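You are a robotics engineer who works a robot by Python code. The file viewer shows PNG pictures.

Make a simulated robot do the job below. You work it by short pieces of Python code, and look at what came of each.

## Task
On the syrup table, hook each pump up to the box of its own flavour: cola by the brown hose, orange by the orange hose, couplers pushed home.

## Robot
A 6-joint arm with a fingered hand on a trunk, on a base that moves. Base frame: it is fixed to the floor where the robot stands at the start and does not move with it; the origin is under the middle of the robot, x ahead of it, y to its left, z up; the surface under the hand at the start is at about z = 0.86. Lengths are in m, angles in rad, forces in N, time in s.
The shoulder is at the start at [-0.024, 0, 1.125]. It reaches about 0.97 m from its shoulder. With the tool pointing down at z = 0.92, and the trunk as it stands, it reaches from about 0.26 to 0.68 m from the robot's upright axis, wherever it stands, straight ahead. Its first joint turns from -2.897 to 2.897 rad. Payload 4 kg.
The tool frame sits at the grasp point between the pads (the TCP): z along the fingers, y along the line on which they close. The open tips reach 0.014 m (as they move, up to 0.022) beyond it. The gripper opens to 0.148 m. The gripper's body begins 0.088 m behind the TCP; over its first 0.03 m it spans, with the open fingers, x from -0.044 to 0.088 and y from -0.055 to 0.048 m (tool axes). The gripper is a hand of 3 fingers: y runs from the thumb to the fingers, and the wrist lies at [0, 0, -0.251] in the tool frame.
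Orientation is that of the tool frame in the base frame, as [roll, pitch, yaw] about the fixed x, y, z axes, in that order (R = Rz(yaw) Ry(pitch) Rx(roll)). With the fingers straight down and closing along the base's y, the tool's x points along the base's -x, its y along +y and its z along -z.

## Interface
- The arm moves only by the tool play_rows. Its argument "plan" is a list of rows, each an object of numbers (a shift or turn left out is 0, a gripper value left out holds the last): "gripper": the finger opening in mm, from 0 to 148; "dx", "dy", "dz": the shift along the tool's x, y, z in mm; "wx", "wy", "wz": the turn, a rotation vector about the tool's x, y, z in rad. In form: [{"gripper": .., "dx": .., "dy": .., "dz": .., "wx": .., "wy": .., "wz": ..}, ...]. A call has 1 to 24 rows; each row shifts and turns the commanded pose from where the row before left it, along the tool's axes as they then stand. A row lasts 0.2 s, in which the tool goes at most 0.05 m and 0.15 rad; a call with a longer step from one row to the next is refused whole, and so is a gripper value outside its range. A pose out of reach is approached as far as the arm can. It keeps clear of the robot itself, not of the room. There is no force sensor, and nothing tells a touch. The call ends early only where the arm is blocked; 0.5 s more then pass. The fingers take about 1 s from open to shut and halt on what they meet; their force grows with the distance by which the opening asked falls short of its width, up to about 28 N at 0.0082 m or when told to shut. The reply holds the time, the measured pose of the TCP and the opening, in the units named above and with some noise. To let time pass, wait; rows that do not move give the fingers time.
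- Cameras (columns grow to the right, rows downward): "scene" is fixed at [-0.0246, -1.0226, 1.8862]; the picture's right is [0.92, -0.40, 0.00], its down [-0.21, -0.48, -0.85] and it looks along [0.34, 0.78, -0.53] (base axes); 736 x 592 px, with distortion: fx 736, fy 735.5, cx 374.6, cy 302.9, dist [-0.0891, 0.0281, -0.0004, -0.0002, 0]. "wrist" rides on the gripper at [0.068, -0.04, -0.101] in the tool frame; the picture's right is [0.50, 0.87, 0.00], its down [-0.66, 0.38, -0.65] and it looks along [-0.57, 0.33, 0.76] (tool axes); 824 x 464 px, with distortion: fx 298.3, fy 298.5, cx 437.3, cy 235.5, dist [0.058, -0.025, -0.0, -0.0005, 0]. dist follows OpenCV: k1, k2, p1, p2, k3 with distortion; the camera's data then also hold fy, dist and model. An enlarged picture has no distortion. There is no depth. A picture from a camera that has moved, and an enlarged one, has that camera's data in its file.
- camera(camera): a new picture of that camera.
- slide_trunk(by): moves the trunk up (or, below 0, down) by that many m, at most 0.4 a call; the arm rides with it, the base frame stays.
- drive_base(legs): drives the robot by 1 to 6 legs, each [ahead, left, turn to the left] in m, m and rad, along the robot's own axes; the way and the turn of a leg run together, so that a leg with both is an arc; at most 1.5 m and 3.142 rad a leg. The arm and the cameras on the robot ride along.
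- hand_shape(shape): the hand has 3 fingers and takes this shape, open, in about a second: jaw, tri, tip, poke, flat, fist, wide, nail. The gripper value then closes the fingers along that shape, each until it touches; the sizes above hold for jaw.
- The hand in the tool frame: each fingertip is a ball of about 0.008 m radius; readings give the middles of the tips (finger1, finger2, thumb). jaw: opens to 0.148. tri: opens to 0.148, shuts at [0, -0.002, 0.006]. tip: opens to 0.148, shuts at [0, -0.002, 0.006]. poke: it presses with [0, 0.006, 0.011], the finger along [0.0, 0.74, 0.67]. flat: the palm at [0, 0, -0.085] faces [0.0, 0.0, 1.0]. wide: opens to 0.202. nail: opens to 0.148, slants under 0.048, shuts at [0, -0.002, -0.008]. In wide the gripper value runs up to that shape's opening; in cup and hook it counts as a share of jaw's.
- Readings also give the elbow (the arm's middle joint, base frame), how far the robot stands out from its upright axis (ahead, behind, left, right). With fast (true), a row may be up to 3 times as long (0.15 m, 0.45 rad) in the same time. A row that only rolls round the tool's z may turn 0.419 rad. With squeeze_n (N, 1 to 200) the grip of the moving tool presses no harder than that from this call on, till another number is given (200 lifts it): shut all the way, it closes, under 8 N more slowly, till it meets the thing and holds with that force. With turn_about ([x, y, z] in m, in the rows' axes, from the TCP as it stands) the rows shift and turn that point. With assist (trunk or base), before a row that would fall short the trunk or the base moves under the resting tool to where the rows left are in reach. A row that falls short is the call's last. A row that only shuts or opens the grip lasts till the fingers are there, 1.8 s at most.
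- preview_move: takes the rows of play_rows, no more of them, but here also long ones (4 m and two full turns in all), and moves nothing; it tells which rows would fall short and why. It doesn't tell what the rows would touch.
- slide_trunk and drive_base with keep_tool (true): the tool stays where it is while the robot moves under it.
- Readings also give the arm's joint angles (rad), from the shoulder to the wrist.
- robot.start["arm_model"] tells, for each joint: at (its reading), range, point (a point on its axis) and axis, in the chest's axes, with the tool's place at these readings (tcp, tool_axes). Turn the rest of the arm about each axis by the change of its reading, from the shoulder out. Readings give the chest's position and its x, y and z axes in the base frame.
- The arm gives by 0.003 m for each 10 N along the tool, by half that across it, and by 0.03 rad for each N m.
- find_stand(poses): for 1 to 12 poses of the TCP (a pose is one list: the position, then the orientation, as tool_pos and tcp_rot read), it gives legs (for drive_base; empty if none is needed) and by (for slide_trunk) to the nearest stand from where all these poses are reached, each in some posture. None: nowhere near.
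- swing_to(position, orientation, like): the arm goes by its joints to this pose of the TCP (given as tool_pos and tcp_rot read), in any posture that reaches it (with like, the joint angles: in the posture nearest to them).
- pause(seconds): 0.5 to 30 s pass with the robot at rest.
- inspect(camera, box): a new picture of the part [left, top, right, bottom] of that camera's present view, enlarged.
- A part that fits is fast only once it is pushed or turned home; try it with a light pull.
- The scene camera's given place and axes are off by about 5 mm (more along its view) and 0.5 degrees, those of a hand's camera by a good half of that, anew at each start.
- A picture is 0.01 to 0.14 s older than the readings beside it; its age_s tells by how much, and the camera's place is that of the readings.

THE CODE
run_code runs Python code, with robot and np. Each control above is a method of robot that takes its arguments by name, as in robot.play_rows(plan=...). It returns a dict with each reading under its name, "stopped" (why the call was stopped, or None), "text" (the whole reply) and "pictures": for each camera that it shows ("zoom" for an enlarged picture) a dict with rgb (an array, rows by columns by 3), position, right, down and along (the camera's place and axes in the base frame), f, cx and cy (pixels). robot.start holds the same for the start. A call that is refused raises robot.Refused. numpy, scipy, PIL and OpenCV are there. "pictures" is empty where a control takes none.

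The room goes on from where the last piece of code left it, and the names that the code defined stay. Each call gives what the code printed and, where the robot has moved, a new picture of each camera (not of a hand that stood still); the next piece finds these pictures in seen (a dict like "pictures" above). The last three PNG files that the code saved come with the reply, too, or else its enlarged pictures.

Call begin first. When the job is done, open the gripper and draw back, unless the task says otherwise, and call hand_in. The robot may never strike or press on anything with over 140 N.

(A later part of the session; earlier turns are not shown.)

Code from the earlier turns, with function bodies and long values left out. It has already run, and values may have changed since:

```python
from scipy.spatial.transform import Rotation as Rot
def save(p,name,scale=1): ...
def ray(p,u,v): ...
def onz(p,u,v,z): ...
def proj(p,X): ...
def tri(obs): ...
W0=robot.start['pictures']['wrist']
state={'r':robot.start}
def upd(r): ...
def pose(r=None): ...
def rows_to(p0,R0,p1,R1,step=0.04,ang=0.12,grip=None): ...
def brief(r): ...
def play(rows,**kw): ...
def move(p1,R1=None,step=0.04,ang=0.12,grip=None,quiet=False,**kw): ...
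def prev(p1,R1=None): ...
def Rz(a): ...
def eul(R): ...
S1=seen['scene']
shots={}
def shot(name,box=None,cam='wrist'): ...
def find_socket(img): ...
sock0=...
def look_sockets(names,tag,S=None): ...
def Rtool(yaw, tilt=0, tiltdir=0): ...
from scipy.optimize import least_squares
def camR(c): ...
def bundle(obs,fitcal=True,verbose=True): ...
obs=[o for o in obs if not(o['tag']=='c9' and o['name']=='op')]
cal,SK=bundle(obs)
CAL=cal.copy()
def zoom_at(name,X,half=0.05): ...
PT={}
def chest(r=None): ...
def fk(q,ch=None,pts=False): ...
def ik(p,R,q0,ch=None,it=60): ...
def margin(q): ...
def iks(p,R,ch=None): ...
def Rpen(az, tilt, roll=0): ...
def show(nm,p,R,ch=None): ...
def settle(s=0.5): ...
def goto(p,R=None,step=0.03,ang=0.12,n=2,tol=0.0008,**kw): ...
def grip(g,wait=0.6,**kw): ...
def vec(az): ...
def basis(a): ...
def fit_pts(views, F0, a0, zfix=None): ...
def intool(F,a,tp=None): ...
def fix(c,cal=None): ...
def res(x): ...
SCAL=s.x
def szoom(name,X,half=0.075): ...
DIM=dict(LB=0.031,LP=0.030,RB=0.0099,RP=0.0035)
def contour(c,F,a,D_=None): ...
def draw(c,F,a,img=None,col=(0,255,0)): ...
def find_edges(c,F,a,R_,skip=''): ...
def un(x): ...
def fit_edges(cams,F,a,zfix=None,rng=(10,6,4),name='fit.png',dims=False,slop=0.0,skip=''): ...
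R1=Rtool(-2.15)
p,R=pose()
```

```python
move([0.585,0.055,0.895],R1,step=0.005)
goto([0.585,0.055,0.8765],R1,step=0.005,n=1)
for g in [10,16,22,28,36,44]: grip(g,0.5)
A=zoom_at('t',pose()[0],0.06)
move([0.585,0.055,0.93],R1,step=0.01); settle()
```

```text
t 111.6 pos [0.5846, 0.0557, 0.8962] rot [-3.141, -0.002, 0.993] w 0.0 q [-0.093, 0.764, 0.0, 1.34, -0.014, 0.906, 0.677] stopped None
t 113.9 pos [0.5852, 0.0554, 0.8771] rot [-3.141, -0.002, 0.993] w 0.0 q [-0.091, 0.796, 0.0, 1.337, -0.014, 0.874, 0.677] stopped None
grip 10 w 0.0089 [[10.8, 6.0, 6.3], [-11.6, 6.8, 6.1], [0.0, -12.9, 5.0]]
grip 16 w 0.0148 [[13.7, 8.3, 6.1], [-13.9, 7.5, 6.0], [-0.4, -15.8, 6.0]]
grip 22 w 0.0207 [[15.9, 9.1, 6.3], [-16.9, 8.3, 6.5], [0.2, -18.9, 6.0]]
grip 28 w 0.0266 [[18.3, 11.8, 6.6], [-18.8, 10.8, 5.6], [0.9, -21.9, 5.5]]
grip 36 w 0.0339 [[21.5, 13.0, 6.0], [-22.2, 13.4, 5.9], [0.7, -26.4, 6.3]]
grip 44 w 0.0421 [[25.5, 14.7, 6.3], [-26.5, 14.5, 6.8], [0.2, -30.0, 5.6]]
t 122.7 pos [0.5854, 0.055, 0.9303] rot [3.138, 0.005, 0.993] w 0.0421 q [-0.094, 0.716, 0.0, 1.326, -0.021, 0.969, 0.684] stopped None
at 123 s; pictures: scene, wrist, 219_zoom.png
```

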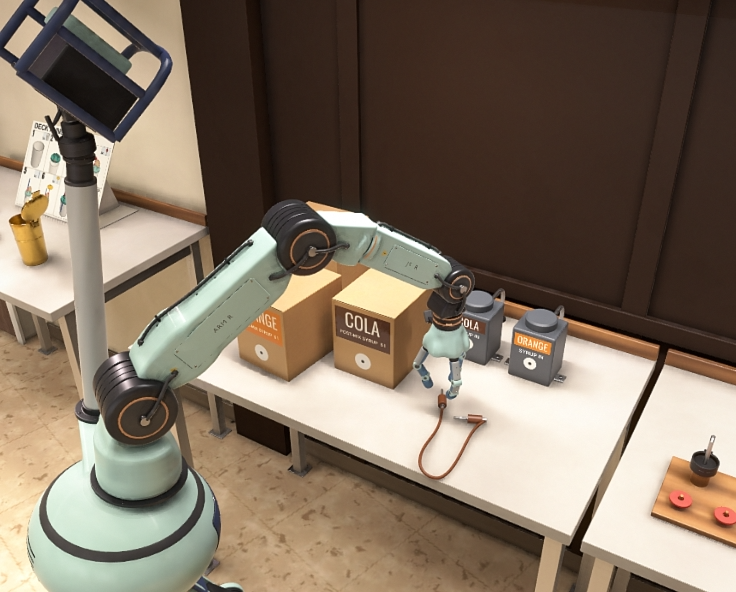

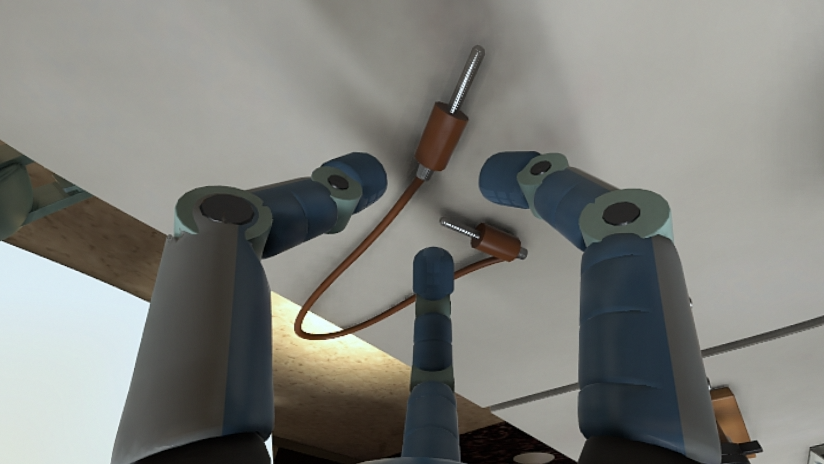

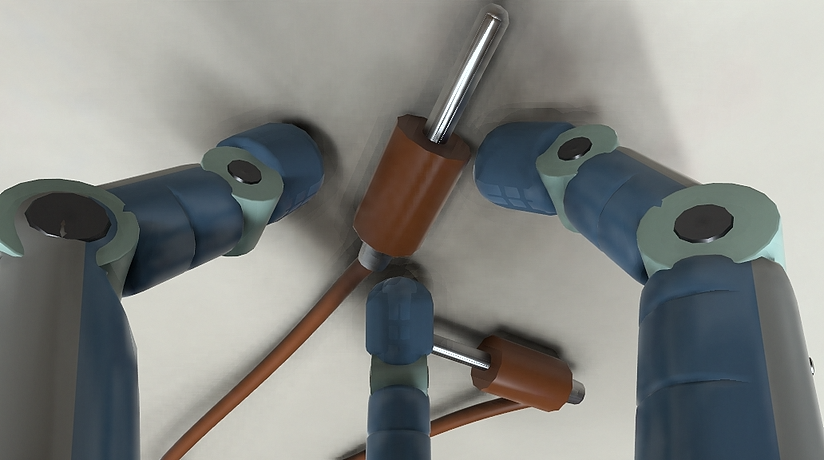

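```python
ZT=0.8695
Wn=fix(shot('t'))
F,a=fit_pts([(Wn,dict(tip=(478,53),face=(452,109),fer=(422,177)))],np.array([0.59,0.08,0.87]),vec(1.1),zfix=ZT)
A=zoom_at('h1',F,0.045)
F,a=fit_edges([A],F,a,zfix=ZT)
Fc1,ac1=F,a
def stand(dx,dy,dz=0):
    cp,cR=chest(); return cp+[dx,dy,dz],cR
azc=np.arctan2(a[1],a[0])
for st in [(0,0),(-0.1,0.08),(-0.1,0.15),(-0.15,0.05),(-0.05,0.15),(0.1,-0.2)]:
    print(st); ch=stand(*st)
    show(' pick',F-a*0.015,Rpen(azc,0.8),ch)
    for n in ['cb','cp']:
        for t,b in [(0.8,0.02),(0.8,0.07),(1.1,0.02),(1.1,0.07)]:
            qs=[q for q in iks(SK[n][:3]-vec(SK[n][3])*b,Rpen(SK[n][3],t),ch) if q[5]>0]
            print('  ',n,t,b,[(np.round(q,2).tolist(),round(float(margin(q)),2)) for q in qs])
```

```text
fit F [0.5926 0.079  0.8703] az 1.107 el -0.004 rms 1.35 n 51  
(0, 0)
 pick [([0.18, 0.8, 0.0, 1.66, 1.31, 0.81, 0.78], np.float64(0.91)), ([0.18, 0.8, 0.0, 1.66, -1.83, -0.81, -2.36], np.float64(0.64))]
   cb 0.8 0.02 [([-0.3, 0.45, 0.0, 2.36, 2.77, 0.59, 0.05], 0.09)]
   cb 0.8 0.07 [([-0.24, 0.41, 0.0, 2.5, 2.75, 0.69, 0.01], 0.06)]
   cb 1.1 0.02 [([-0.24, 0.62, 0.0, 2.44, 2.79, 1.14, -0.05], 0.08)]
   cb 1.1 0.07 [([-0.17, 0.62, 0.0, 2.58, 2.73, 1.26, -0.11], -0.01)]
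   cp 0.8 0.02 [([-0.12, 0.81, 0.0, 1.46, 1.52, 0.36, 1.22], 1.1)]
   cp 0.8 0.07 [([-0.07, 0.73, 0.0, 1.65, 1.74, 0.4, 0.95], 0.92)]
   cp 1.1 0.02 [([-0.07, 0.86, 0.0, 1.59, 2.26, 0.67, 0.47], 0.61)]
   cp 1.1 0.07 [([-0.02, 0.8, 0.0, 1.76, 2.28, 0.76, 0.38], 0.58)]
(-0.1, 0.08)
 pick [([0.27, 1.05, 0.0, 1.07, 1.03, 1.01, 1.13], np.float64(1.0)), ([0.27, 1.05, 0.0, 1.07, -2.11, -1.01, -2.01], np.float64(0.75))]
   cb 0.8 0.02 [([-0.05, 0.54, 0.0, 2.08, 2.23, 0.51, 0.42], 0.49)]
   cb 0.8 0.07 [([0.02, 0.49, 0.0, 2.22, 2.24, 0.58, 0.33], 0.35)]
   cb 1.1 0.02 [([0.01, 0.66, 0.0, 2.17, 2.44, 0.96, 0.13], 0.4)]
   cb 1.1 0.07 [([0.09, 0.64, 0.0, 2.29, 2.39, 1.05, 0.07], 0.28)]
   cp 0.8 0.02 [([0.02, 1.07, 0.0, 0.88, 0.94, 0.58, 1.79], 0.85)]
   cp 0.8 0.07 [([0.07, 0.95, 0.0, 1.16, 1.15, 0.55, 1.51], 1.11)]
   cp 1.1 0.02 [([0.06, 1.07, 0.0, 1.08, 1.75, 0.63, 0.98], 0.99)]
   cp 1.1 0.07 [([0.11, 0.98, 0.0, 1.3, 1.86, 0.7, 0.81], 1.0)]
(-0.1, 0.15)
 pick [([0.37, 1.13, 0.0, 0.91, 0.97, 1.13, 1.16], np.float64(0.88)), ([0.37, 1.13, 0.0, 0.91, -2.17, -1.13, -1.98], np.float64(0.69))]
   cb 0.8 0.02 [([0.11, 0.55, 0.0, 2.07, 2.01, 0.57, 0.51], 0.49)]
   cb 0.8 0.07 [([0.2, 0.51, 0.0, 2.19, 2.01, 0.64, 0.42], 0.37)]
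   cb 1.1 0.02 [([0.18, 0.67, 0.0, 2.14, 2.25, 0.99, 0.19], 0.42)]
   cb 1.1 0.07 [([0.28, 0.65, 0.0, 2.25, 2.18, 1.06, 0.13], 0.32)]
   cp 0.8 0.02 [([0.12, 1.09, 0.0, 0.84, 0.96, 0.67, 1.72], 0.81)]
   cp 0.8 0.07 [([0.17, 0.97, 0.0, 1.1, 1.12, 0.64, 1.49], 1.07)]
   cp 1.1 0.02 [([0.16, 1.1, 0.0, 1.03, 1.65, 0.72, 1.05], 0.96)]
   cp 1.1 0.07 [([0.22, 1.01, 0.0, 1.23, 1.73, 0.78, 0.88], 1.05)]
(-0.15, 0.05)
 pick [([0.21, 1.2, 0.0, 0.74, 0.95, 1.07, 1.34], np.float64(0.71)), ([0.21, 1.2, 0.0, 0.74, -2.19, -1.07, -1.8], np.float64(0.67))]
   cb 0.8 0.02 [([-0.11, 0.62, 0.0, 1.89, 2.13, 0.42, 0.59], 0.67)]
   cb 0.8 0.07 [([-0.05, 0.56, 0.0, 2.05, 2.2, 0.49, 0.46], 0.52)]
   cb 1.1 0.02 [([-0.06, 0.71, 0.0, 2.0, 2.46, 0.85, 0.2], 0.4)]
   cb 1.1 0.07 [([0.01, 0.67, 0.0, 2.13, 2.43, 0.94, 0.15], 0.43)]
   cp 0.8 0.02 []
   cp 0.8 0.07 [([0.02, 1.11, 0.0, 0.79, 0.88, 0.61, 1.86], 0.76)]
   cp 1.1 0.02 [([0.01, 1.26, 0.0, 0.67, 1.45, 0.59, 1.37], 0.64)]
   cp 1.1 0.07 [([0.06, 1.1, 0.0, 1.01, 1.7, 0.63, 1.05], 0.96)]
(-0.05, 0.15)
 pick [([0.4, 0.99, 0.0, 1.22, 1.04, 1.06, 0.98], np.float64(0.95)), ([0.4, 0.99, 0.0, 1.22, -2.1, -1.06, -2.16], np.float64(0.76))]
   cb 0.8 0.02 [([0.13, 0.49, 0.0, 2.24, 2.13, 0.63, 0.35], 0.33)]
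   cb 0.8 0.07 [([0.23, 0.45, 0.0, 2.35, 2.1, 0.7, 0.28], 0.22)]
   cb 1.1 0.02 [([0.21, 0.64, 0.0, 2.3, 2.28, 1.07, 0.08], 0.27)]
   cb 1.1 0.07 [([0.32, 0.63, 0.0, 2.39, 2.19, 1.14, 0.02], 0.17)]
   cp 0.8 0.02 [([0.13, 0.93, 0.0, 1.19, 1.18, 0.59, 1.44], 1.13)]
   cp 0.8 0.07 [([0.19, 0.85, 0.0, 1.38, 1.32, 0.6, 1.24], 1.19)]
   cp 1.1 0.02 [([0.18, 0.97, 0.0, 1.32, 1.82, 0.76, 0.81], 1.05)]
   cp 1.1 0.07 [([0.24, 0.91, 0.0, 1.48, 1.85, 0.82, 0.69], 1.01)]
(0.1, -0.2)
 pick [([-0.24, 0.67, 0.0, 2.02, 1.95, 0.6, 0.41], np.float64(0.55)), ([-0.24, 0.67, 0.0, 2.02, -1.2, -0.6, -2.73], np.float64(0.27))]
   cb 0.8 0.02 [([-0.91, 0.53, 0.0, 2.25, -2.62, 0.58, -0.32], 0.24)]
   cb 0.8 0.07 [([-0.96, 0.49, 0.0, 2.4, -2.63, 0.68, -0.25], 0.17)]
   cb 1.1 0.02 [([-0.93, 0.68, 0.0, 2.34, -2.78, 1.1, -0.13], 0.08)]
   cb 1.1 0.07 [([-0.98, 0.68, 0.0, 2.48, -2.75, 1.22, -0.08], 0.08)]
   cp 0.8 0.02 [([-0.51, 0.76, 0.0, 1.62, 2.72, 0.15, 0.26], 0.14)]
   cp 0.8 0.07 [([-0.49, 0.67, 0.0, 1.82, 2.86, 0.26, 0.12], 0.0)]
   cp 1.1 0.02 [([-0.49, 0.81, 0.0, 1.76, 2.94, 0.64, 0.03], -0.08)]
   cp 1.1 0.07 [([-0.47, 0.75, 0.0, 1.94, 2.94, 0.76, 0.01], -0.08)]
at 123 s; pictures: fit.png
```

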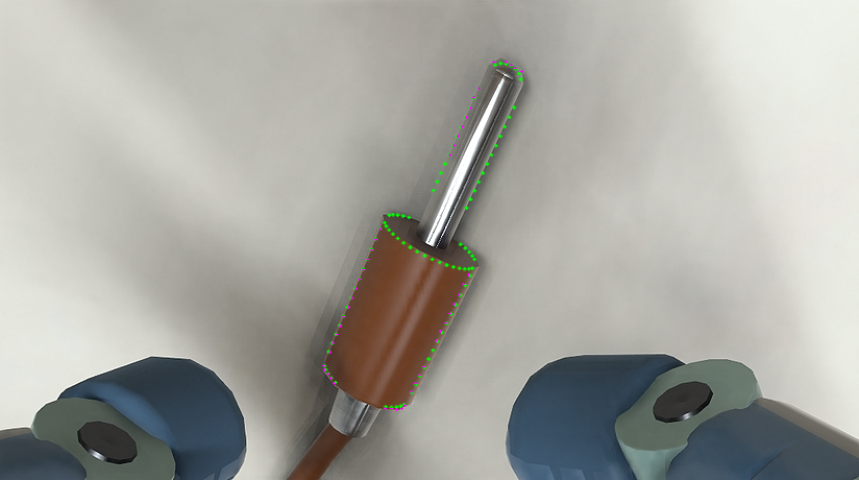

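```python
N_=vec(0.61);L_=vec(0.61+np.pi/2)
def nl(X): return np.round([X@N_,X@L_,X[2]],3)
def fromnl(n,l,z): return N_*n+L_*l+np.array([0,0,z])
c9=fix(shots['c9'])
for nm,uv,z in [('corner',(556,315),0.86),('edge',(430,0),0.86),('leftedge',(471,336),0.86),('wheel',(520,12),0.08),('legtop',(548,320),0.82)]:
    X=onz(c9,*uv,z); print(nm,np.round(X,3),nl(X))
w0=fix(dict(W0,cam='wrist'))
for uv in [(652,12),(770,5),(350,47),(322,46)]:
    X=onz(w0,*uv,0.0); print('foot',np.round(X,3),nl(X))
Sf=fix(dict(S1,cam='scene'))
for nm,uv,z in [('orFL',(232,290),1.06),('orFR',(281,312),1.06),('orBR',(340,275),1.06),('orBL',(291,257),1.06),('orFRb',(289,381),0.86),('cFL',(332,298),1.06),('cFR',(392,318),1.06),('cBR',(437,279),1.06),('cFRb',(393,388),0.86),('t1',(274,219),1.06),('t2',(335,239),1.06),('t3',(369,216),1.06),('tabFR',(569,538),0.86)]:
    X=onz(Sf,*uv,z); print(nm,np.round(X,3),nl(X))
for n in SK: print(n,nl(SK[n][:3]))
save(shots['c9'],'c9.png',1.5)
```

```text
corner [-0.018  0.568  0.86 ] [0.31  0.476 0.86 ]
edge [0.336 0.066 0.86 ] [ 0.313 -0.139  0.86 ]
leftedge [0.149 0.681 0.86 ] [0.512 0.473 0.86 ]
wheel [0.059 0.094 0.08 ] [0.102 0.044 0.08 ]
legtop [-0.043  0.644  0.82 ] [0.334 0.553 0.82 ]
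foot [0.052 0.573 0.   ] [0.371 0.439 0.   ]
foot [-0.167  0.899  0.   ] [0.378 0.833 0.   ]
foot [ 0.66  -0.275  0.   ] [ 0.383 -0.604  0.   ]
foot [ 0.709 -0.362  0.   ] [ 0.374 -0.703  0.   ]
orFL [0.229 0.396 1.06 ] [0.415 0.193 1.06 ]
orFR [0.302 0.264 1.06 ] [0.399 0.043 1.06 ]
orBR [0.473 0.362 1.06 ] [0.595 0.025 1.06 ]
orBL [0.397 0.492 1.06 ] [0.607 0.176 1.06 ]
orFRb [0.312 0.283 0.86 ] [0.418 0.053 0.86 ]
cFL [0.421 0.274 1.06 ] [ 0.502 -0.017  1.06 ]
cFR [0.507 0.148 1.06 ] [ 0.5  -0.17  1.06]
cBR [0.668 0.256 1.06 ] [ 0.694 -0.173  1.06 ]
cFRb [0.519 0.164 0.86 ] [ 0.519 -0.162  0.86 ]
t1 [0.421 0.717 1.06 ] [0.756 0.346 1.06 ]
t2 [0.528 0.539 1.06 ] [0.741 0.14  1.06 ]
t3 [0.658 0.63  1.06 ] [0.901 0.14  1.06 ]
tabFR [ 0.627 -0.353  0.86 ] [ 0.312 -0.648  0.86 ]
cb [ 0.508 -0.09   0.913]
cp [ 0.697 -0.256  0.911]
ob [0.414 0.126 0.914]
op [ 0.697 -0.412  0.912]
at 123 s; pictures: c9.png
```

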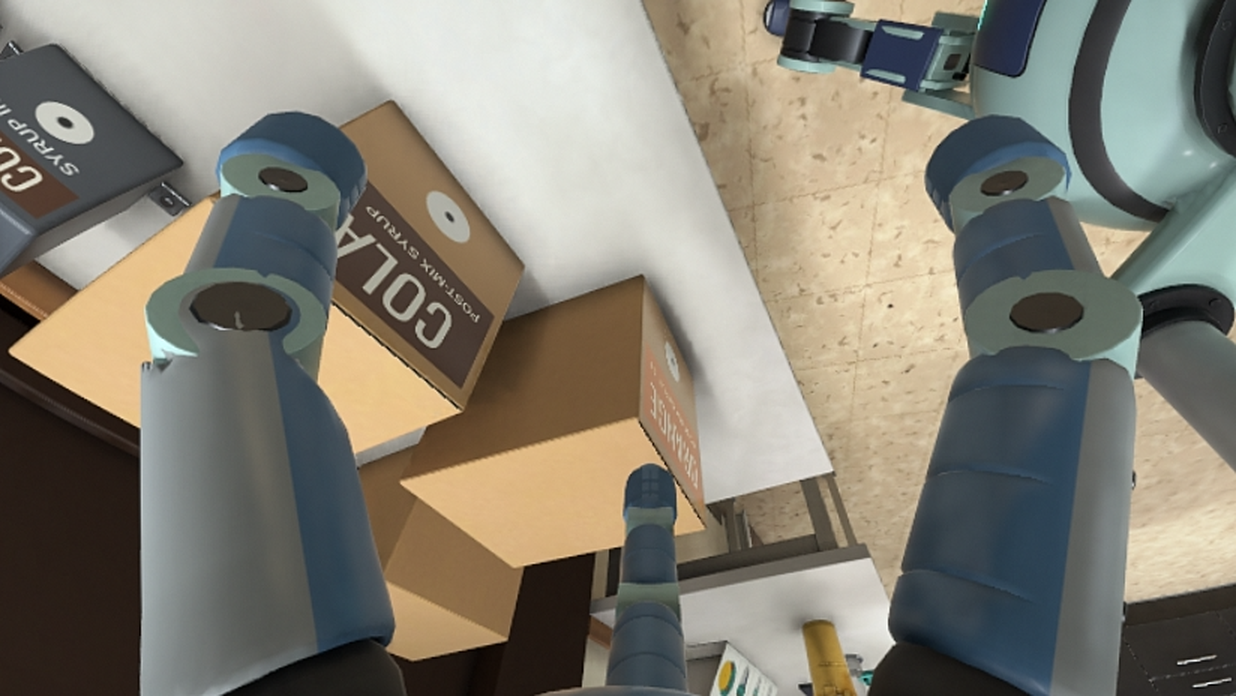

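```python
move([0.59,0.0,1.0],R1,quiet=True)
move([0.58,-0.10,1.0],Rpen(1.1,0.4))
r=upd(robot.drive_base(legs=[[-0.09,0.08,0]])); print(r['text'])
settle()
Rg=Rpen(azc,0.8)
goto(Fc1-ac1*0.03+[0,0,0.07],Rg)
for n in SK: sock0[n]=SK[n][:3].copy()
look_sockets(['cp','op','cb'],'d0')
A=zoom_at('h2',Fc1,0.045); save(draw(A,Fc1,ac1),'t.png')
```

```text
t 127.2 pos [0.5791, -0.0979, 1.0001] rot [-2.741, 0.006, -0.476] w 0.0421 q [0.33, 0.595, 0.0, 1.407, 0.522, 1.021, 1.443] stopped None
time: 128.9
tool_pos: [0.4915, -0.0188, 1.0011]
tcp_rot: [-2.74, 0.003, -0.474]
gripper_width: 0.0421
shape: jaw
fingertips: [[0.0255, 0.0147, 0.0063], [-0.0265, 0.0145, 0.0068], [0.0002, -0.03, 0.0056]]
joint angles: [0.33, 0.595, 0.0, 1.407, 0.52, 1.019, 1.44]
elbow: [0.1526, 0.0029, 1.3814]
trunk travel left (down, up): [-0.275, 0.042]
robot x, y, heading: [-0.0851, 0.0826, -0.002]
stands out: [0.664, 0.278, 0.339, 0.26]
chest position: [-0.1417, 0.0805, 1.1289]
chest axes: [[0.9913, -0.0001, -0.1318], [0.0, 1.0, -0.0003], [0.1318, 0.0003, 0.9913]]
t 133.1 pos [0.5783, 0.0516, 0.9414] rot [-2.344, 0.006, -0.457] w 0.0421 q [0.304, 0.894, 0.0, 1.182, 0.993, 1.07, 1.166] stopped None
d0 cb none
at 133 s; pictures: scene, wrist, t.png
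```

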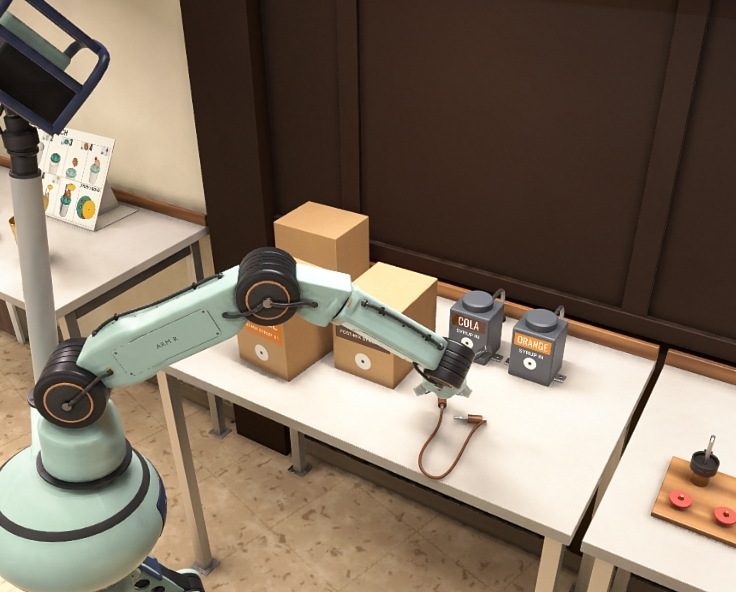

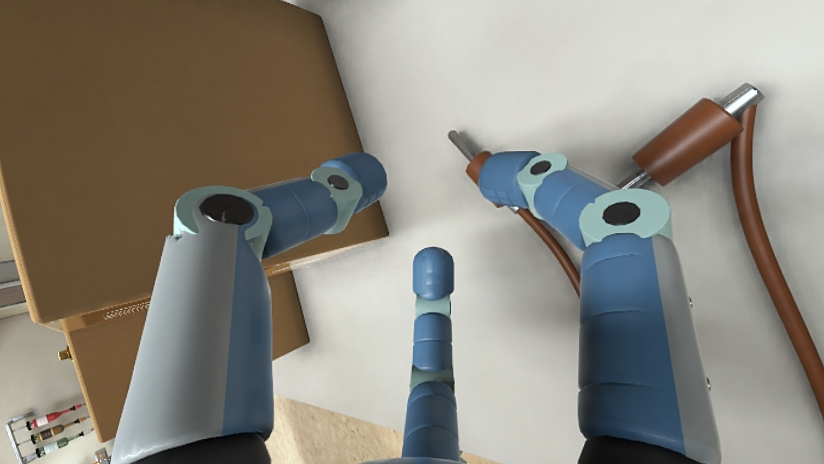

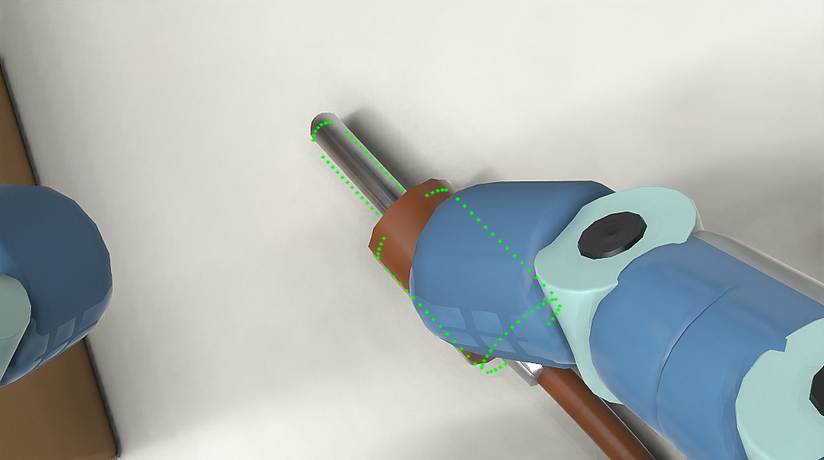

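```python
grip(34,1.0)
def pen_target(F,a,R,back=0.023,zb=0.8705):
    mid=F-a*back; mid[2]=zb
    return mid-R@np.array([0,0.010,0.0055])
tg=pen_target(Fc1,ac1,Rg)
goto(tg-Rg[:,2]*0.025+[0,0,0.003],Rg,step=0.015)
A=zoom_at('h3',Fc1,0.04)
F,a=fit_edges([A],Fc1,ac1,zfix=ZT,rng=(16,10,6,4))
F,a=fit_edges([A,fix(shots['h1'])],F,a,slop=0.001,name='fit2.png')
```

```text
grip 34 w 0.0346 [[20.6, 12.4, 5.7], [-21.6, 12.4, 5.7], [-0.1, -24.3, 5.8]]
t 138.7 pos [0.5762, 0.0446, 0.9022] rot [-2.343, -0.001, -0.465] w 0.0346 q [0.311, 0.953, 0.0, 1.187, 1.03, 1.031, 1.094] stopped None
fit F [0.5938 0.084  0.8696] az 1.068 el -0.016 rms 1.63 n 53  
fit F [0.5945 0.0807 0.8724] az 1.099 el -0.05 rms 1.33 n 87 ('slop', [0.2, -1.7, 2.6, -0.2, 1.7, -2.6])
at 139 s; pictures: scene, wrist, fit.png, fit2.png
```

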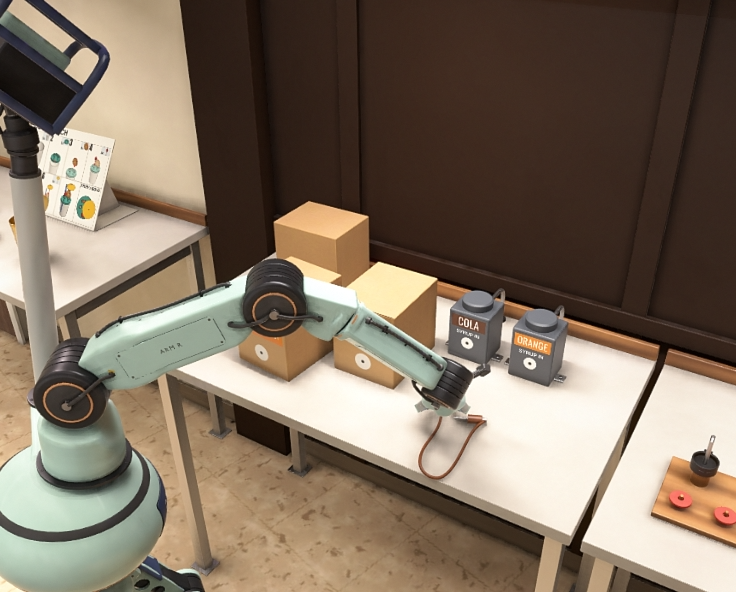

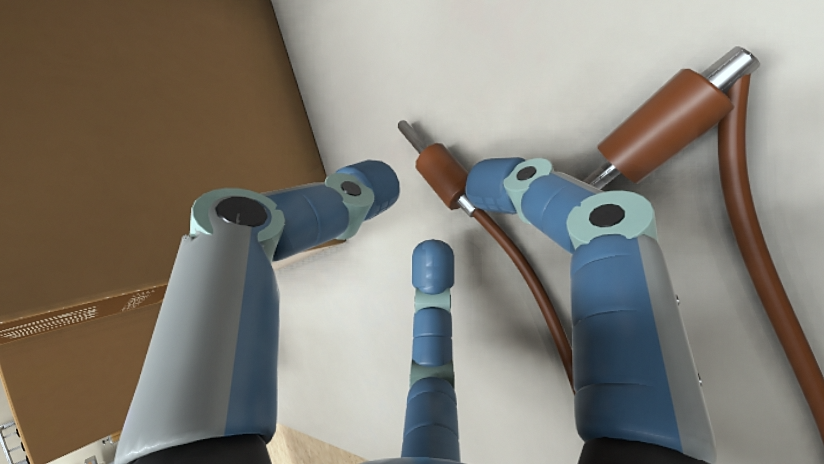

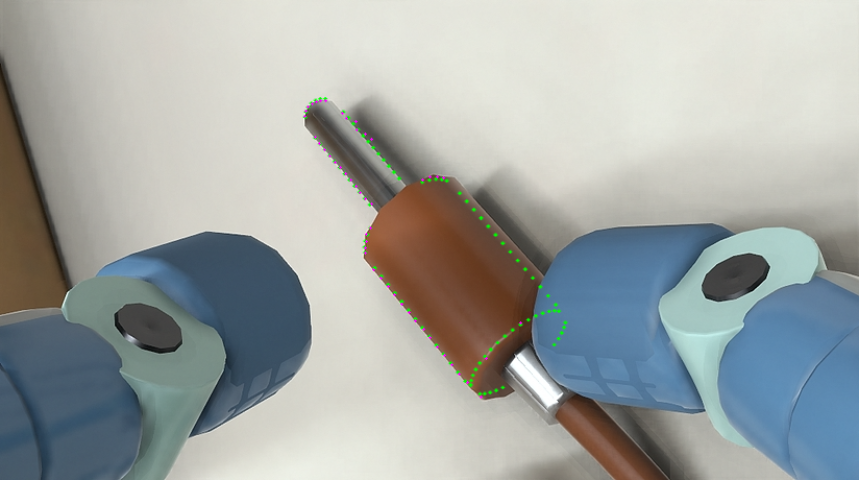

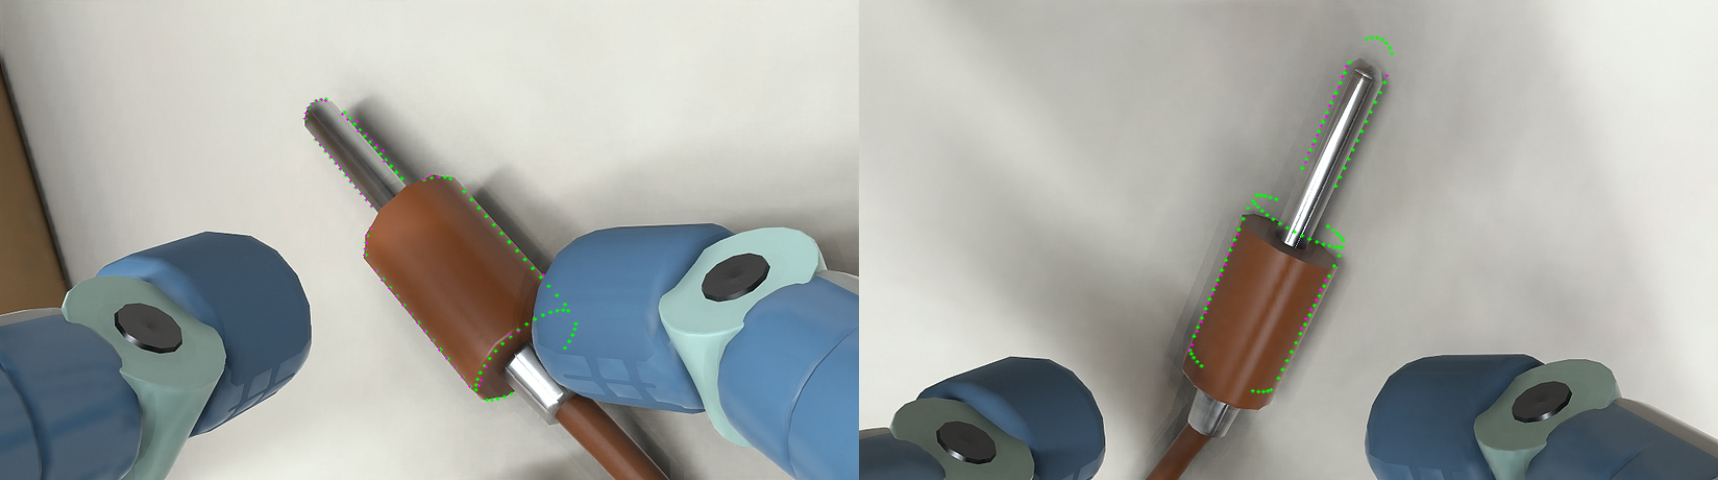

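```python
# world boxes: (centre of front face xy, azimuth, depth, half width, z top)
BOX={'cb':(SK['cb'][:2],0.622,0.20,0.077,1.056),'ob':(SK['ob'][:2],0.523,0.20,0.077,1.056),
     'cp':(SK['cp'][:2],0.62,0.11,0.046,1.01),'op':(SK['op'][:2],0.62,0.11,0.046,1.01),
     'third':(fromnl(0.73,0.245,0)[:2],0.61,0.18,0.11,1.07),'table':(fromnl(0.31,-0.085,0)[:2],0.61,0.63,0.565,0.86),
     'wall':(fromnl(0.95,0,0)[:2],0.61,0.5,2.0,3.0),'table2':(fromnl(0.31,-1.2,0)[:2],0.61,0.63,0.53,0.86)}
def sdf(P,b):
    c,az,dep,hw,zt=b; a=vec(az);l=vec(az+np.pi/2); Q=P-np.r_[c,0]
    d=np.stack([np.abs(Q@a-dep/2)-dep/2,np.abs(Q@l)-hw,np.maximum(P[:,2]-zt,(0.78 if zt<0.9 else 0.8)-P[:,2])],1)
    return np.linalg.norm(np.maximum(d,0),axis=1)+np.minimum(d.max(1),0)
def hand_spheres(g):
    r=g/2000+0.008; S=[];names=[]
    for d in [(0.866,0.5),(-0.866,0.5),(0,-1)]:
        d=np.array(d)
        for rr,z,rad,nm in [(r,0.005,0.008,'tip'),(r+0.013*(1-g/160),-0.010,0.011,'dist'),(0.041+(r-0.018)*0.42,-0.036,0.012,'knuckle'),(0.037+(r-0.018)*0.2,-0.065,0.011,'prox'),(0.033,-0.1,0.017,'base')]:
            S.append([*(d*rr),z,rad]);names.append(nm)
    S+=[[0,0,-0.125,0.045],[0,0,-0.17,0.042],[0,0,-0.21,0.048],[0,0,-0.251,0.062],[0.072,-0.042,-0.105,0.02],[0.045,-0.026,-0.125,0.02]]
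    names+=['palm','flange','link6','wrist','cam','camarm']
    return np.array(S),names
def clear(p,R,g=40,q=None,ch=None,skip=(),skipparts=()):
    S,names=hand_spheres(g); P=p+S[:,:3]@R.T; rad=S[:,3]
    if q is not None:
        J=fk(q,ch,True)[2]; ex=[J[3]+(J[5]-J[3])*t for t in np.linspace(0,0.9,8)]+[J[1]+(J[3]-J[1])*t for t in (0.3,0.6)]
        P=np.vstack([P,ex]); rad=np.r_[rad,0.09,0.075,0.065,[0.055]*5,0.07,0.07]; names=names+['fore']*8+['upper']*2
    best=(9,)
    for k,b in BOX.items():
        if k in skip: continue
        d=sdf(P,b)-rad
        for i in np.argsort(d):
            if names[i] not in skipparts:
                if d[i]<best[0]: best=(round(float(d[i]),3),k,names[i])
                break
    return best
def check(p1,R1,g=40,p0=None,R0=None,q0=None,n=10,ch=None,**kw):
    if p0 is None: p0,R0=pose(); q0=state['r']['joint angles']
    rv=Rot.from_matrix(R0.T@R1).as_rotvec(); q=np.array(q0,float); worst=(9,); m=9; jump=0;emax=0
    for t in np.linspace(0,1,n+1)[1:]:
        p=p0+(np.array(p1)-p0)*t; R=R0@Rot.from_rotvec(rv*t).as_matrix()
        q2,e=ik(p,R,q,ch,it=25); jump=max(jump,np.abs(q2-q).max()); q=q2; m=min(m,margin(q)); emax=max(emax,e)
        worst=min(worst,clear(p,R,g,q,ch,**kw))
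    return dict(clear=worst,margin=round(float(m),2),jump=round(float(jump),2),err=round(float(emax),4),q=np.round(q,2))
p,R=pose(); move(p-R[:,2]*0.03+[0,0,0.05],R,quiet=True)
grip(148,0.5) if False else None
cands=[]
def sview(n,back,left,up,R): return (SK[n][:3]-vec(SK[n][3])*back+vec(SK[n][3]+np.pi/2)*left+[0,0,up],R)
cands=[sview('cp',0.07,-0.05,0.03,Rpen(0.62,0.8)),sview('cp',0.10,-0.06,0.02,Rpen(0.4,1.1)),sview('cp',0.12,-0.08,0.03,Rpen(0.62,0.8,0.5)),
       sview('cp',0.12,-0.10,0.05,Rpen(0.0,0.9,0.3)),sview('cb',0.10,-0.10,0.04,Rpen(0.62,0.9)),sview('cb',0.07,-0.04,0.03,Rpen(0.62,0.8,0.3)),sview('cb',0.08,-0.05,0.02,Rpen(0.3,1.0,0.0))]
p0,R0=pose();q0=state['r']['joint angles']
for pp,RR in cands:
    c=check(pp,RR,34,p0,R0,q0); cam=dict(position=pp+RR@[0.068,-0.04,-0.101],right=RR@[0.5,0.866,0],down=RR@[-0.655,0.377,-0.654],along=RR@[-0.566,0.328,0.756],f=298.3,cx=437.3,cy=235.5)
    print(c,np.round(proj(cam,[SK[n][:3] for n in('cp','cb')])).tolist()); p0,R0,q0=pp,RR,c['q']
```

```text
{'clear': (0.04, 'cp', 'tip'), 'margin': 0.94, 'jump': 0.08, 'err': 0.0, 'q': array([0.12, 0.95, 0.  , 1.04, 1.02, 0.62, 1.66])} [[366.0, 194.0], [411.0, 512.0]]
{'clear': (0.043, 'cp', 'tip'), 'margin': 0.71, 'jump': 0.13, 'err': 0.0, 'q': array([0.15, 0.89, 0.  , 1.44, 2.15, 0.6 , 0.65])} [[363.0, 218.0], [381.0, 612.0]]
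{'clear': (0.049, 'table', 'dist'), 'margin': 0.51, 'jump': 0.19, 'err': 0.0, 'q': array([0.29, 1.22, 0.  , 0.55, 1.01, 1.2 , 2.08])} [[367.0, 156.0], [463.0, 372.0]]
{'clear': (0.053, 'table', 'dist'), 'margin': 0.69, 'jump': 0.18, 'err': 0.0, 'q': array([0.15, 0.81, 0.  , 1.38, 1.8 , 0.32, 1.49])} [[416.0, 281.0], [588.0, 592.0]]
{'clear': (0.06, 'cb', 'dist'), 'margin': 0.43, 'jump': 0.18, 'err': 0.0, 'q': array([0.29, 0.47, 0.  , 2.14, 1.89, 0.74, 0.51])} [[320.0, -113.0], [347.0, 212.0]]
{'clear': (0.041, 'cb', 'tip'), 'margin': 0.43, 'jump': 0.05, 'err': 0.0, 'q': array([0.19, 0.5 , 0.  , 2.06, 1.61, 0.75, 1.03])} [[221.0, -415.0], [390.0, 166.0]]
{'clear': (0.042, 'cb', 'tip'), 'margin': 0.1, 'jump': 0.13, 'err': 0.0, 'q': array([0.04, 0.5 , 0.  , 2.36, 2.76, 0.86, 0.07])} [[317.0, -45.0], [367.0, 229.0]]
at 140 s; pictures: scene, wrist
```

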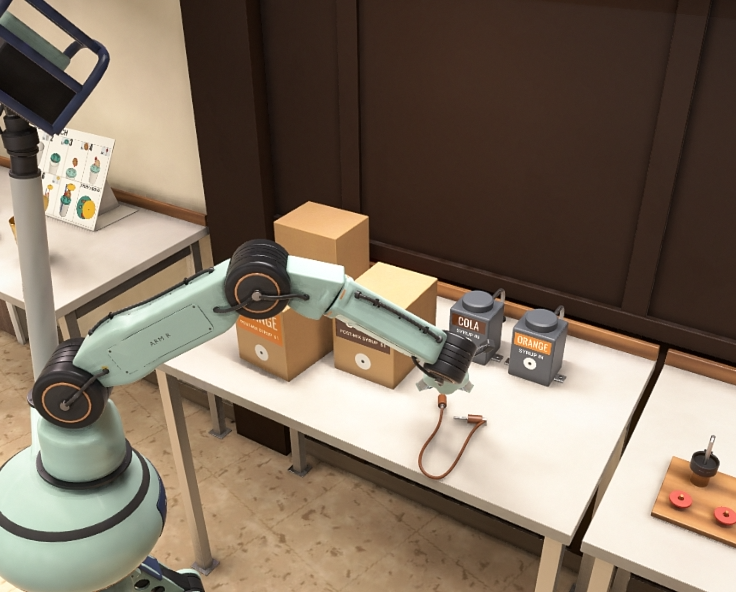

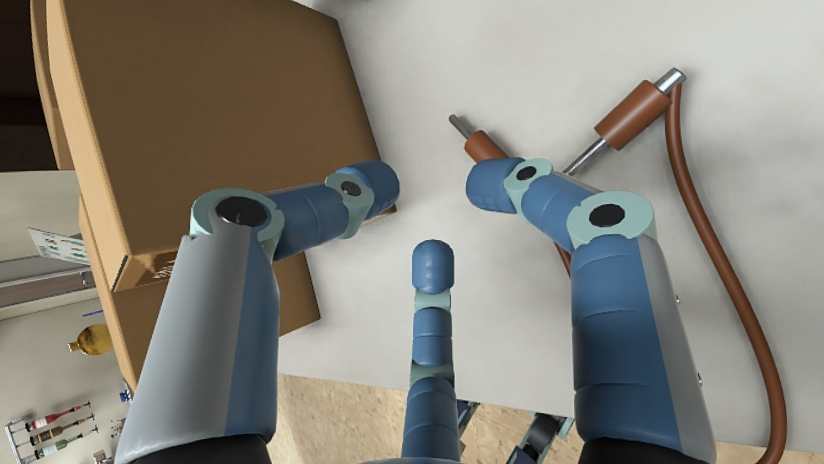

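```python
p,R=pose(); move(p+[0,0,0.04],R,quiet=True); grip(120,0.5)
cands=[sview('cp',0.10,-0.06,0.06,Rpen(0.62,0.8)),sview('cp',0.11,-0.07,0.05,Rpen(0.4,1.1)),sview('cp',0.13,-0.08,0.06,Rpen(0.62,0.8,0.4)),
       sview('cp',0.12,-0.10,0.06,Rpen(0.0,0.9,0.3)),sview('op',0.12,-0.08,0.06,Rpen(0.3,0.9,0.1)),sview('cp',0.2,-0.12,0.07,Rpen(0.62,0.8)),sview('cb',0.12,-0.10,0.06,Rpen(0.62,0.9)),sview('cb',0.11,-0.05,0.06,Rpen(0.62,0.8,0.3)),sview('cb',0.11,-0.07,0.05,Rpen(0.4,0.9,0.1)),sview('cb',0.14,-0.07,0.06,Rpen(0.2,0.5,0.4))]
for i,(pp,RR) in enumerate(cands):
    c=check(pp,RR,120); print(c)
    if c['clear'][0]<0.015 or c['margin']<0.08 or c['err']>0.001: print('skip'); continue
    move(pp,RR,step=0.03,ang=0.1,quiet=True); settle(0.8); look_sockets(['cp','op','cb','ob'],f'e{i}')
```

```text
grip 120 w 0.1194 [[58.9, 33.8, 6.4], [-59.1, 33.9, 5.5], [0.2, -68.0, 6.3]]
{'clear': (0.043, 'cp', 'tip'), 'margin': 0.89, 'jump': 0.06, 'err': 0.0, 'q': array([0.16, 0.87, 0.  , 1.13, 1.03, 0.65, 1.63])}
e0 cp [405.3 241.9] 0.296
{'clear': (0.047, 'cp', 'tip'), 'margin': 0.8, 'jump': 0.11, 'err': 0.0, 'q': array([0.17, 0.83, 0.  , 1.45, 2.07, 0.59, 0.73])}
e1 cp [399.3 243. ] 0.286
e1 op [412. 154.] 0.278
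{'clear': (0.055, 'table', 'tip'), 'margin': 0.74, 'jump': 0.17, 'err': 0.0, 'q': array([0.28, 1.06, 0.  , 0.78, 1.01, 1.1 , 1.96])}
e2 cp [407.2 234.9] 0.286
e2 cb none
e2 ob none
{'clear': (0.054, 'table', 'tip'), 'margin': 0.84, 'jump': 0.15, 'err': 0.0, 'q': array([0.15, 0.79, 0.  , 1.38, 1.75, 0.32, 1.54])}
e3 cp [414.4 245.4] 0.292
e3 op [412.9 231.2] 0.302
{'clear': (0.057, 'table', 'tip'), 'margin': 0.35, 'jump': 0.24, 'err': 0.0, 'q': array([0.32, 1.26, 0.  , 0.38, 0.85, 0.79, 2.15])}
e4 cp [394.3 255.9] 0.283
e4 op [399.6 249.9] 0.271
{'clear': (0.072, 'table', 'tip'), 'margin': 0.52, 'jump': 0.22, 'err': 0.0, 'q': array([0.35, 0.81, 0.  , 1.22, 1.08, 0.78, 1.46])}
e5 cp [397.4 234.9] 0.291
e5 cb none
{'clear': (0.067, 'cb', 'tip'), 'margin': 0.39, 'jump': 0.13, 'err': 0.0, 'q': array([0.33, 0.41, 0.  , 2.18, 1.82, 0.75, 0.55])}
e6 cb [404.4 233.8] 0.219
e6 ob [408.4 234.3] 0.207
{'clear': (0.051, 'cb', 'tip'), 'margin': 0.39, 'jump': 0.06, 'err': 0.0, 'q': array([0.28, 0.41, 0.  , 2.12, 1.51, 0.8 , 1.08])}
e7 cb [407.6 232.8] 0.219
e7 ob none
{'clear': (0.051, 'cb', 'tip'), 'margin': 0.26, 'jump': 0.08, 'err': 0.0, 'q': array([0.21, 0.38, 0.  , 2.3 , 2.21, 0.69, 0.49])}
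e8 cb [405.  234.8] 0.227
e8 ob [408.7 236.5] 0.203
{'clear': (0.059, 'table', 'tip'), 'margin': 0.28, 'jump': 0.13, 'err': 0.0, 'q': array([0.27, 0.33, 0.  , 2.11, 1.22, 0.62, 1.74])}
e9 cb [403.7 231.8] 0.227
e9 ob none
at 166 s; pictures: scene, wrist, 301_zoom.png, 305_zoom.png, 306_zoom.png
```

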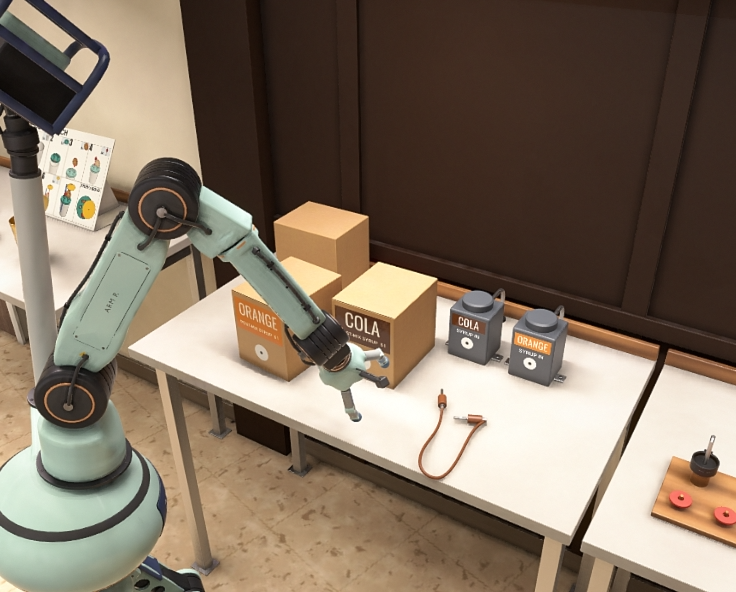

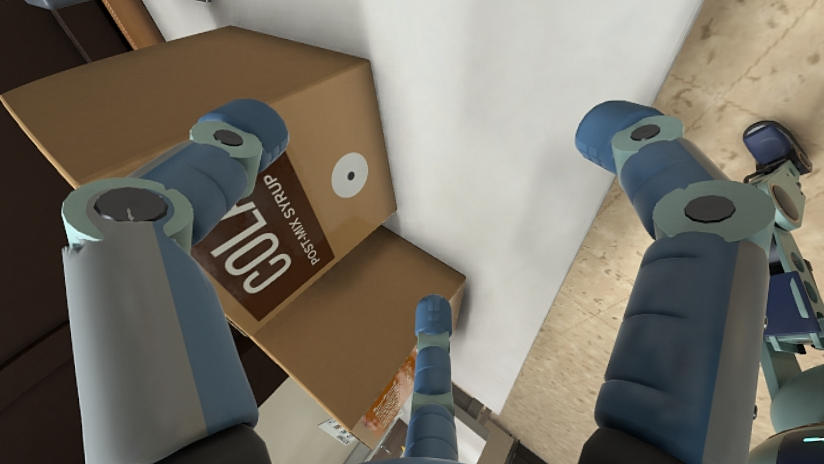

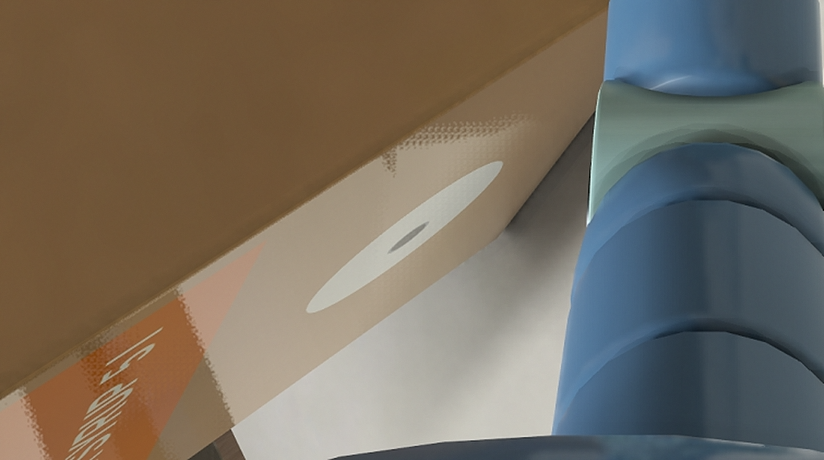

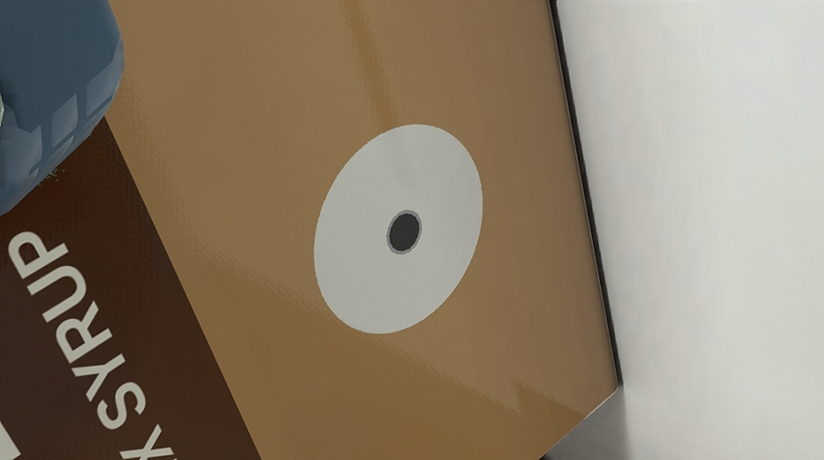

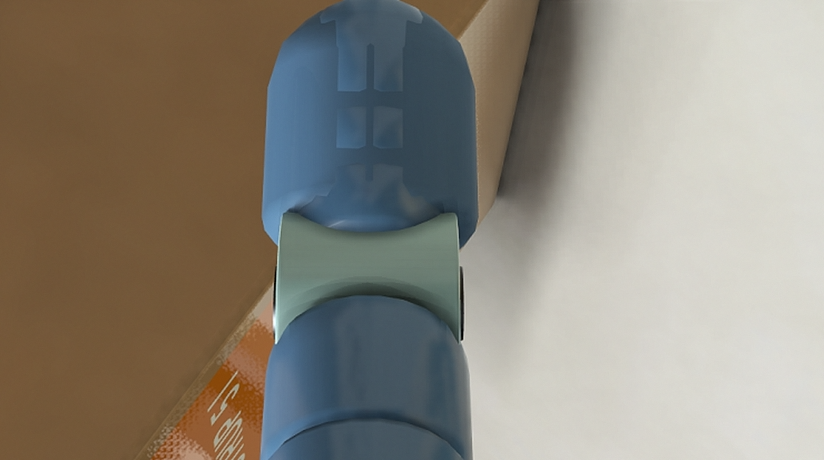

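```python
CAL=np.r_[CAL[:6],0.0]
def fix(c,cal=None):
    if cal is None: cal=SCAL if c.get('cam')=='scene' else CAL
    R=camR(c); U,_,Vt=np.linalg.svd(R); R=U@Vt
    R2=R@Rot.from_rotvec(cal[3:6]).as_matrix()
    d=dict(c); d['position']=np.array(c['position'])+R@cal[:3]; d['right'],d['down'],d['along']=R2.T
    if len(cal)>6:
        d['f']=c['f']*(1+cal[6])
        if 'fy' in c: d['fy']=c['fy']*(1+cal[6])
    return d
def bundle(obs,fs=0.01,off=0.003,verbose=True):
    names=sorted({o['name'] for o in obs}); tags=sorted({o['tag'] for o in obs}); K=10
    x0=np.concatenate([CAL,np.zeros(3)]+[SK[n] for n in names]+[np.zeros(6*len(tags))])
    PP=[]
    for o in obs:
        P=o['outer'][::max(1,len(o['outer'])//20)]; PP.append(P+0.5*(P-P.mean(0))/np.linalg.norm(P-P.mean(0),axis=1)[:,None])
    def res(x):
        out=[]
        for o,P in zip(obs,PP):
            k=K+5*names.index(o['name']); X=x[k:k+3]+(x[7:10] if o['tag'][0]=='c' else 0); a=x[k+3]; rad=x[k+4]
            t=K+5*len(names)+6*tags.index(o['tag'])
            c=fix(fix(o['cam'],x[:7]),x[t:t+6])
            n=np.array([np.cos(a),np.sin(a),0])
            d=np.stack([(P[:,0]-c['cx'])/c['f'],(P[:,1]-c['cy'])/c['f'],np.ones(len(P))],1)@camR(c).T
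            s=((X-c['position'])@n)/(d@n); Q=c['position']+d*s[:,None]
            out.append((np.linalg.norm(Q-X,axis=1)-rad)/0.0003*min(1,abs((d@n).mean())*1.5))
        t=K+5*len(names); T=x[t:].reshape(-1,6)
        out+=[(T[:,:3]/0.0005).ravel(),(T[:,3:]/0.002).ravel(),x[:3]/0.003,x[3:6]/0.006,x[6:7]/fs,x[7:10]/off]
        return np.concatenate(out)
    s=least_squares(res,x0,x_scale=0.001,max_nfev=12)
    sd=np.sqrt(np.diag(np.linalg.inv(s.jac.T@s.jac)))
    print('cost',s.cost,len(s.fun),'cal',np.round(s.x[:K],4),np.round(sd[:K],4))
    out={}
    for i,n in enumerate(names):
        k=K+5*i; out[n]=s.x[k:k+5]; print(n,np.round(s.x[k:k+5],4),np.round(sd[k:k+5],4))
    if verbose: print(np.round(s.x[K+5*len(names):].reshape(-1,6)*1000,1))
    return s.x[:7],out
good=[o for o in obs if o['e'][1][0]/o['e'][1][1]>0.25]
print(len(obs),len(good))
cal,sk=bundle(good)
```

```text
35 31
cost 220.50380082749828 781 cal [ 0.0001 -0.0016 -0.0005 -0.0011  0.0012 -0.0031  0.012   0.0004 -0.0002
 -0.0019] [0.0006 0.0009 0.0012 0.0015 0.0013 0.0013 0.0032 0.0009 0.0008 0.0007]
cb [0.4679 0.2186 0.9124 0.617  0.0208] [0.0008 0.0009 0.001  0.0029 0.0001]
cp [0.716  0.1876 0.9126 0.6244 0.0149] [0.0008 0.0008 0.0009 0.0035 0.    ]
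ob [0.2684 0.3436 0.9111 0.5062 0.0207] [0.0009 0.0013 0.0012 0.0046 0.0001]
op [0.8056 0.0611 0.9129 0.6202 0.0151] [0.0008 0.0007 0.001  0.0052 0.    ]
[[ 0.  -0.2  0.3  0.8 -1.  -2.4]
 [ 0.1  0.   0.4  0.1 -0.3 -0.7]
 [ 0.2 -0.1  0.1  0.5  1.2 -0.1]
 [-0.4  0.1 -1.5  0.5  1.3  2.6]
 [ 0.1 -0.1  0.4  0.7  0.5 -0.1]
 [-0.1 -0.4  0.1  2.1  0.2 -1.2]
 [-0.1  0.1  0.1 -0.5 -0.7  0.1]
 [-0.6  0.2 -0.4  0.5 -0.5 -0.4]
 [ 0.2  0.2  0.5 -2.8 -0.5  1.5]
 [ 0.2 -0.  -0.2  0.5 -0.8  1.8]
 [-0.1 -0.  -0.2 -0.1 -0.2 -0.3]
 [ 0.2 -0.2  0.7  0.8  0.8  0.3]
 [-0.   0.4  0.1 -1.7 -0.1 -0.5]
 [-0.4  0.2  0.3  0.1 -1.1 -0.5]
 [ 0.6 -0.5 -0.2  0.1  1.4  0.5]
 [ 0.   0.1  0.  -0.8  0.1 -0.5]
 [-0.1  0.1  0.  -0.2 -0.9 -0.4]
 [ 0.1 -0.3  0.   1.3  0.2  0.2]
 [-0.   0.1 -0.3 -0.9 -0.1 -0.4]
 [ 0.1  0.2 -0.2 -1.   0.7  0. ]]
at 166 s; pictures: none, as the robot has not moved
```

```python
CAL=cal.copy(); SK.update(sk)
for n in SK: sock0[n]=SK[n][:3].copy()
cams=[fix(shots[k]) for k in ['b1','b2','a1z','g1']]
F1,a1=fit_edges(cams,PT['face1']+[0,0,-0.001],vec(3.026),rng=(16,10,6,4,4),dims=True,slop=0.0005,name=None)
F2,a2=fit_edges(cams[:3],PT['face2'],vec(2.96),rng=(16,10,6,4,4),dims=True,slop=0.0005,name=None)
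DIM.update(LB=0.030,LP=0.0303,RB=0.0093,RP=0.0033)
F,a=fit_edges([fix(shots['h3']),fix(shots['h1'])],Fc1+[0,0.001,0.001],ac1,slop=0.001,rng=(20,14,8,5,4),name='fit2.png')
sobs=[]
for n in ['cb','cp','op','ob']:
    z=szoom('tmp',SK[n][:3],0.075); f=find_socket(z['rgb'])
    if f is not None: sobs.append((n,{k:v for k,v in shots['tmp'].items() if k!='rgb'},f['c'])); print(n,f['c'],proj(z,[SK[n][:3]])[0],z['f'])
Bs=szoom('k1',F,0.075); save(draw(Bs,F,a),'t.png')
```

```text
fit F [0.554  0.0127 0.8699] az 3.033 el -0.044 rms 1.06 n 261 ('slop', [-1.8, 0.2, -0.1, 1.3, -0.7, -0.8, 0.8, 0.3, -0.1, -0.3, 0.2, 1.0]) {'LB': np.float64(0.02961966295076125), 'LP': np.float64(0.0305094960877758), 'RB': np.float64(0.009094174920161952), 'RP': np.float64(0.0032035785348330467)}
fit F [0.563  0.056  0.8671] az 2.967 el -0.017 rms 1.14 n 203 ('slop', [-0.9, -0.1, -0.8, 0.2, -0.4, 0.3, 0.8, 0.5, 0.5]) {'LB': np.float64(0.029762462795240863), 'LP': np.float64(0.03045524043859048), 'RB': np.float64(0.00934636028300362), 'RP': np.float64(0.003610388487326191)}
fit F [0.5952 0.0805 0.8712] az 1.096 el -0.047 rms 1.48 n 104 ('slop', [1.1, -0.4, 1.2, -1.1, 0.4, -1.2]) 
cp [370.47634888 290.25512695] [365.53667893 291.19047707] 6629.5
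op [371.95462036 292.72283936] [366.11089573 291.24224967] 6350.8
ob [367.14361572 290.4883728 ] [367.92021166 293.84520678] 6518.2
at 166 s; pictures: fit2.png, t.png
```

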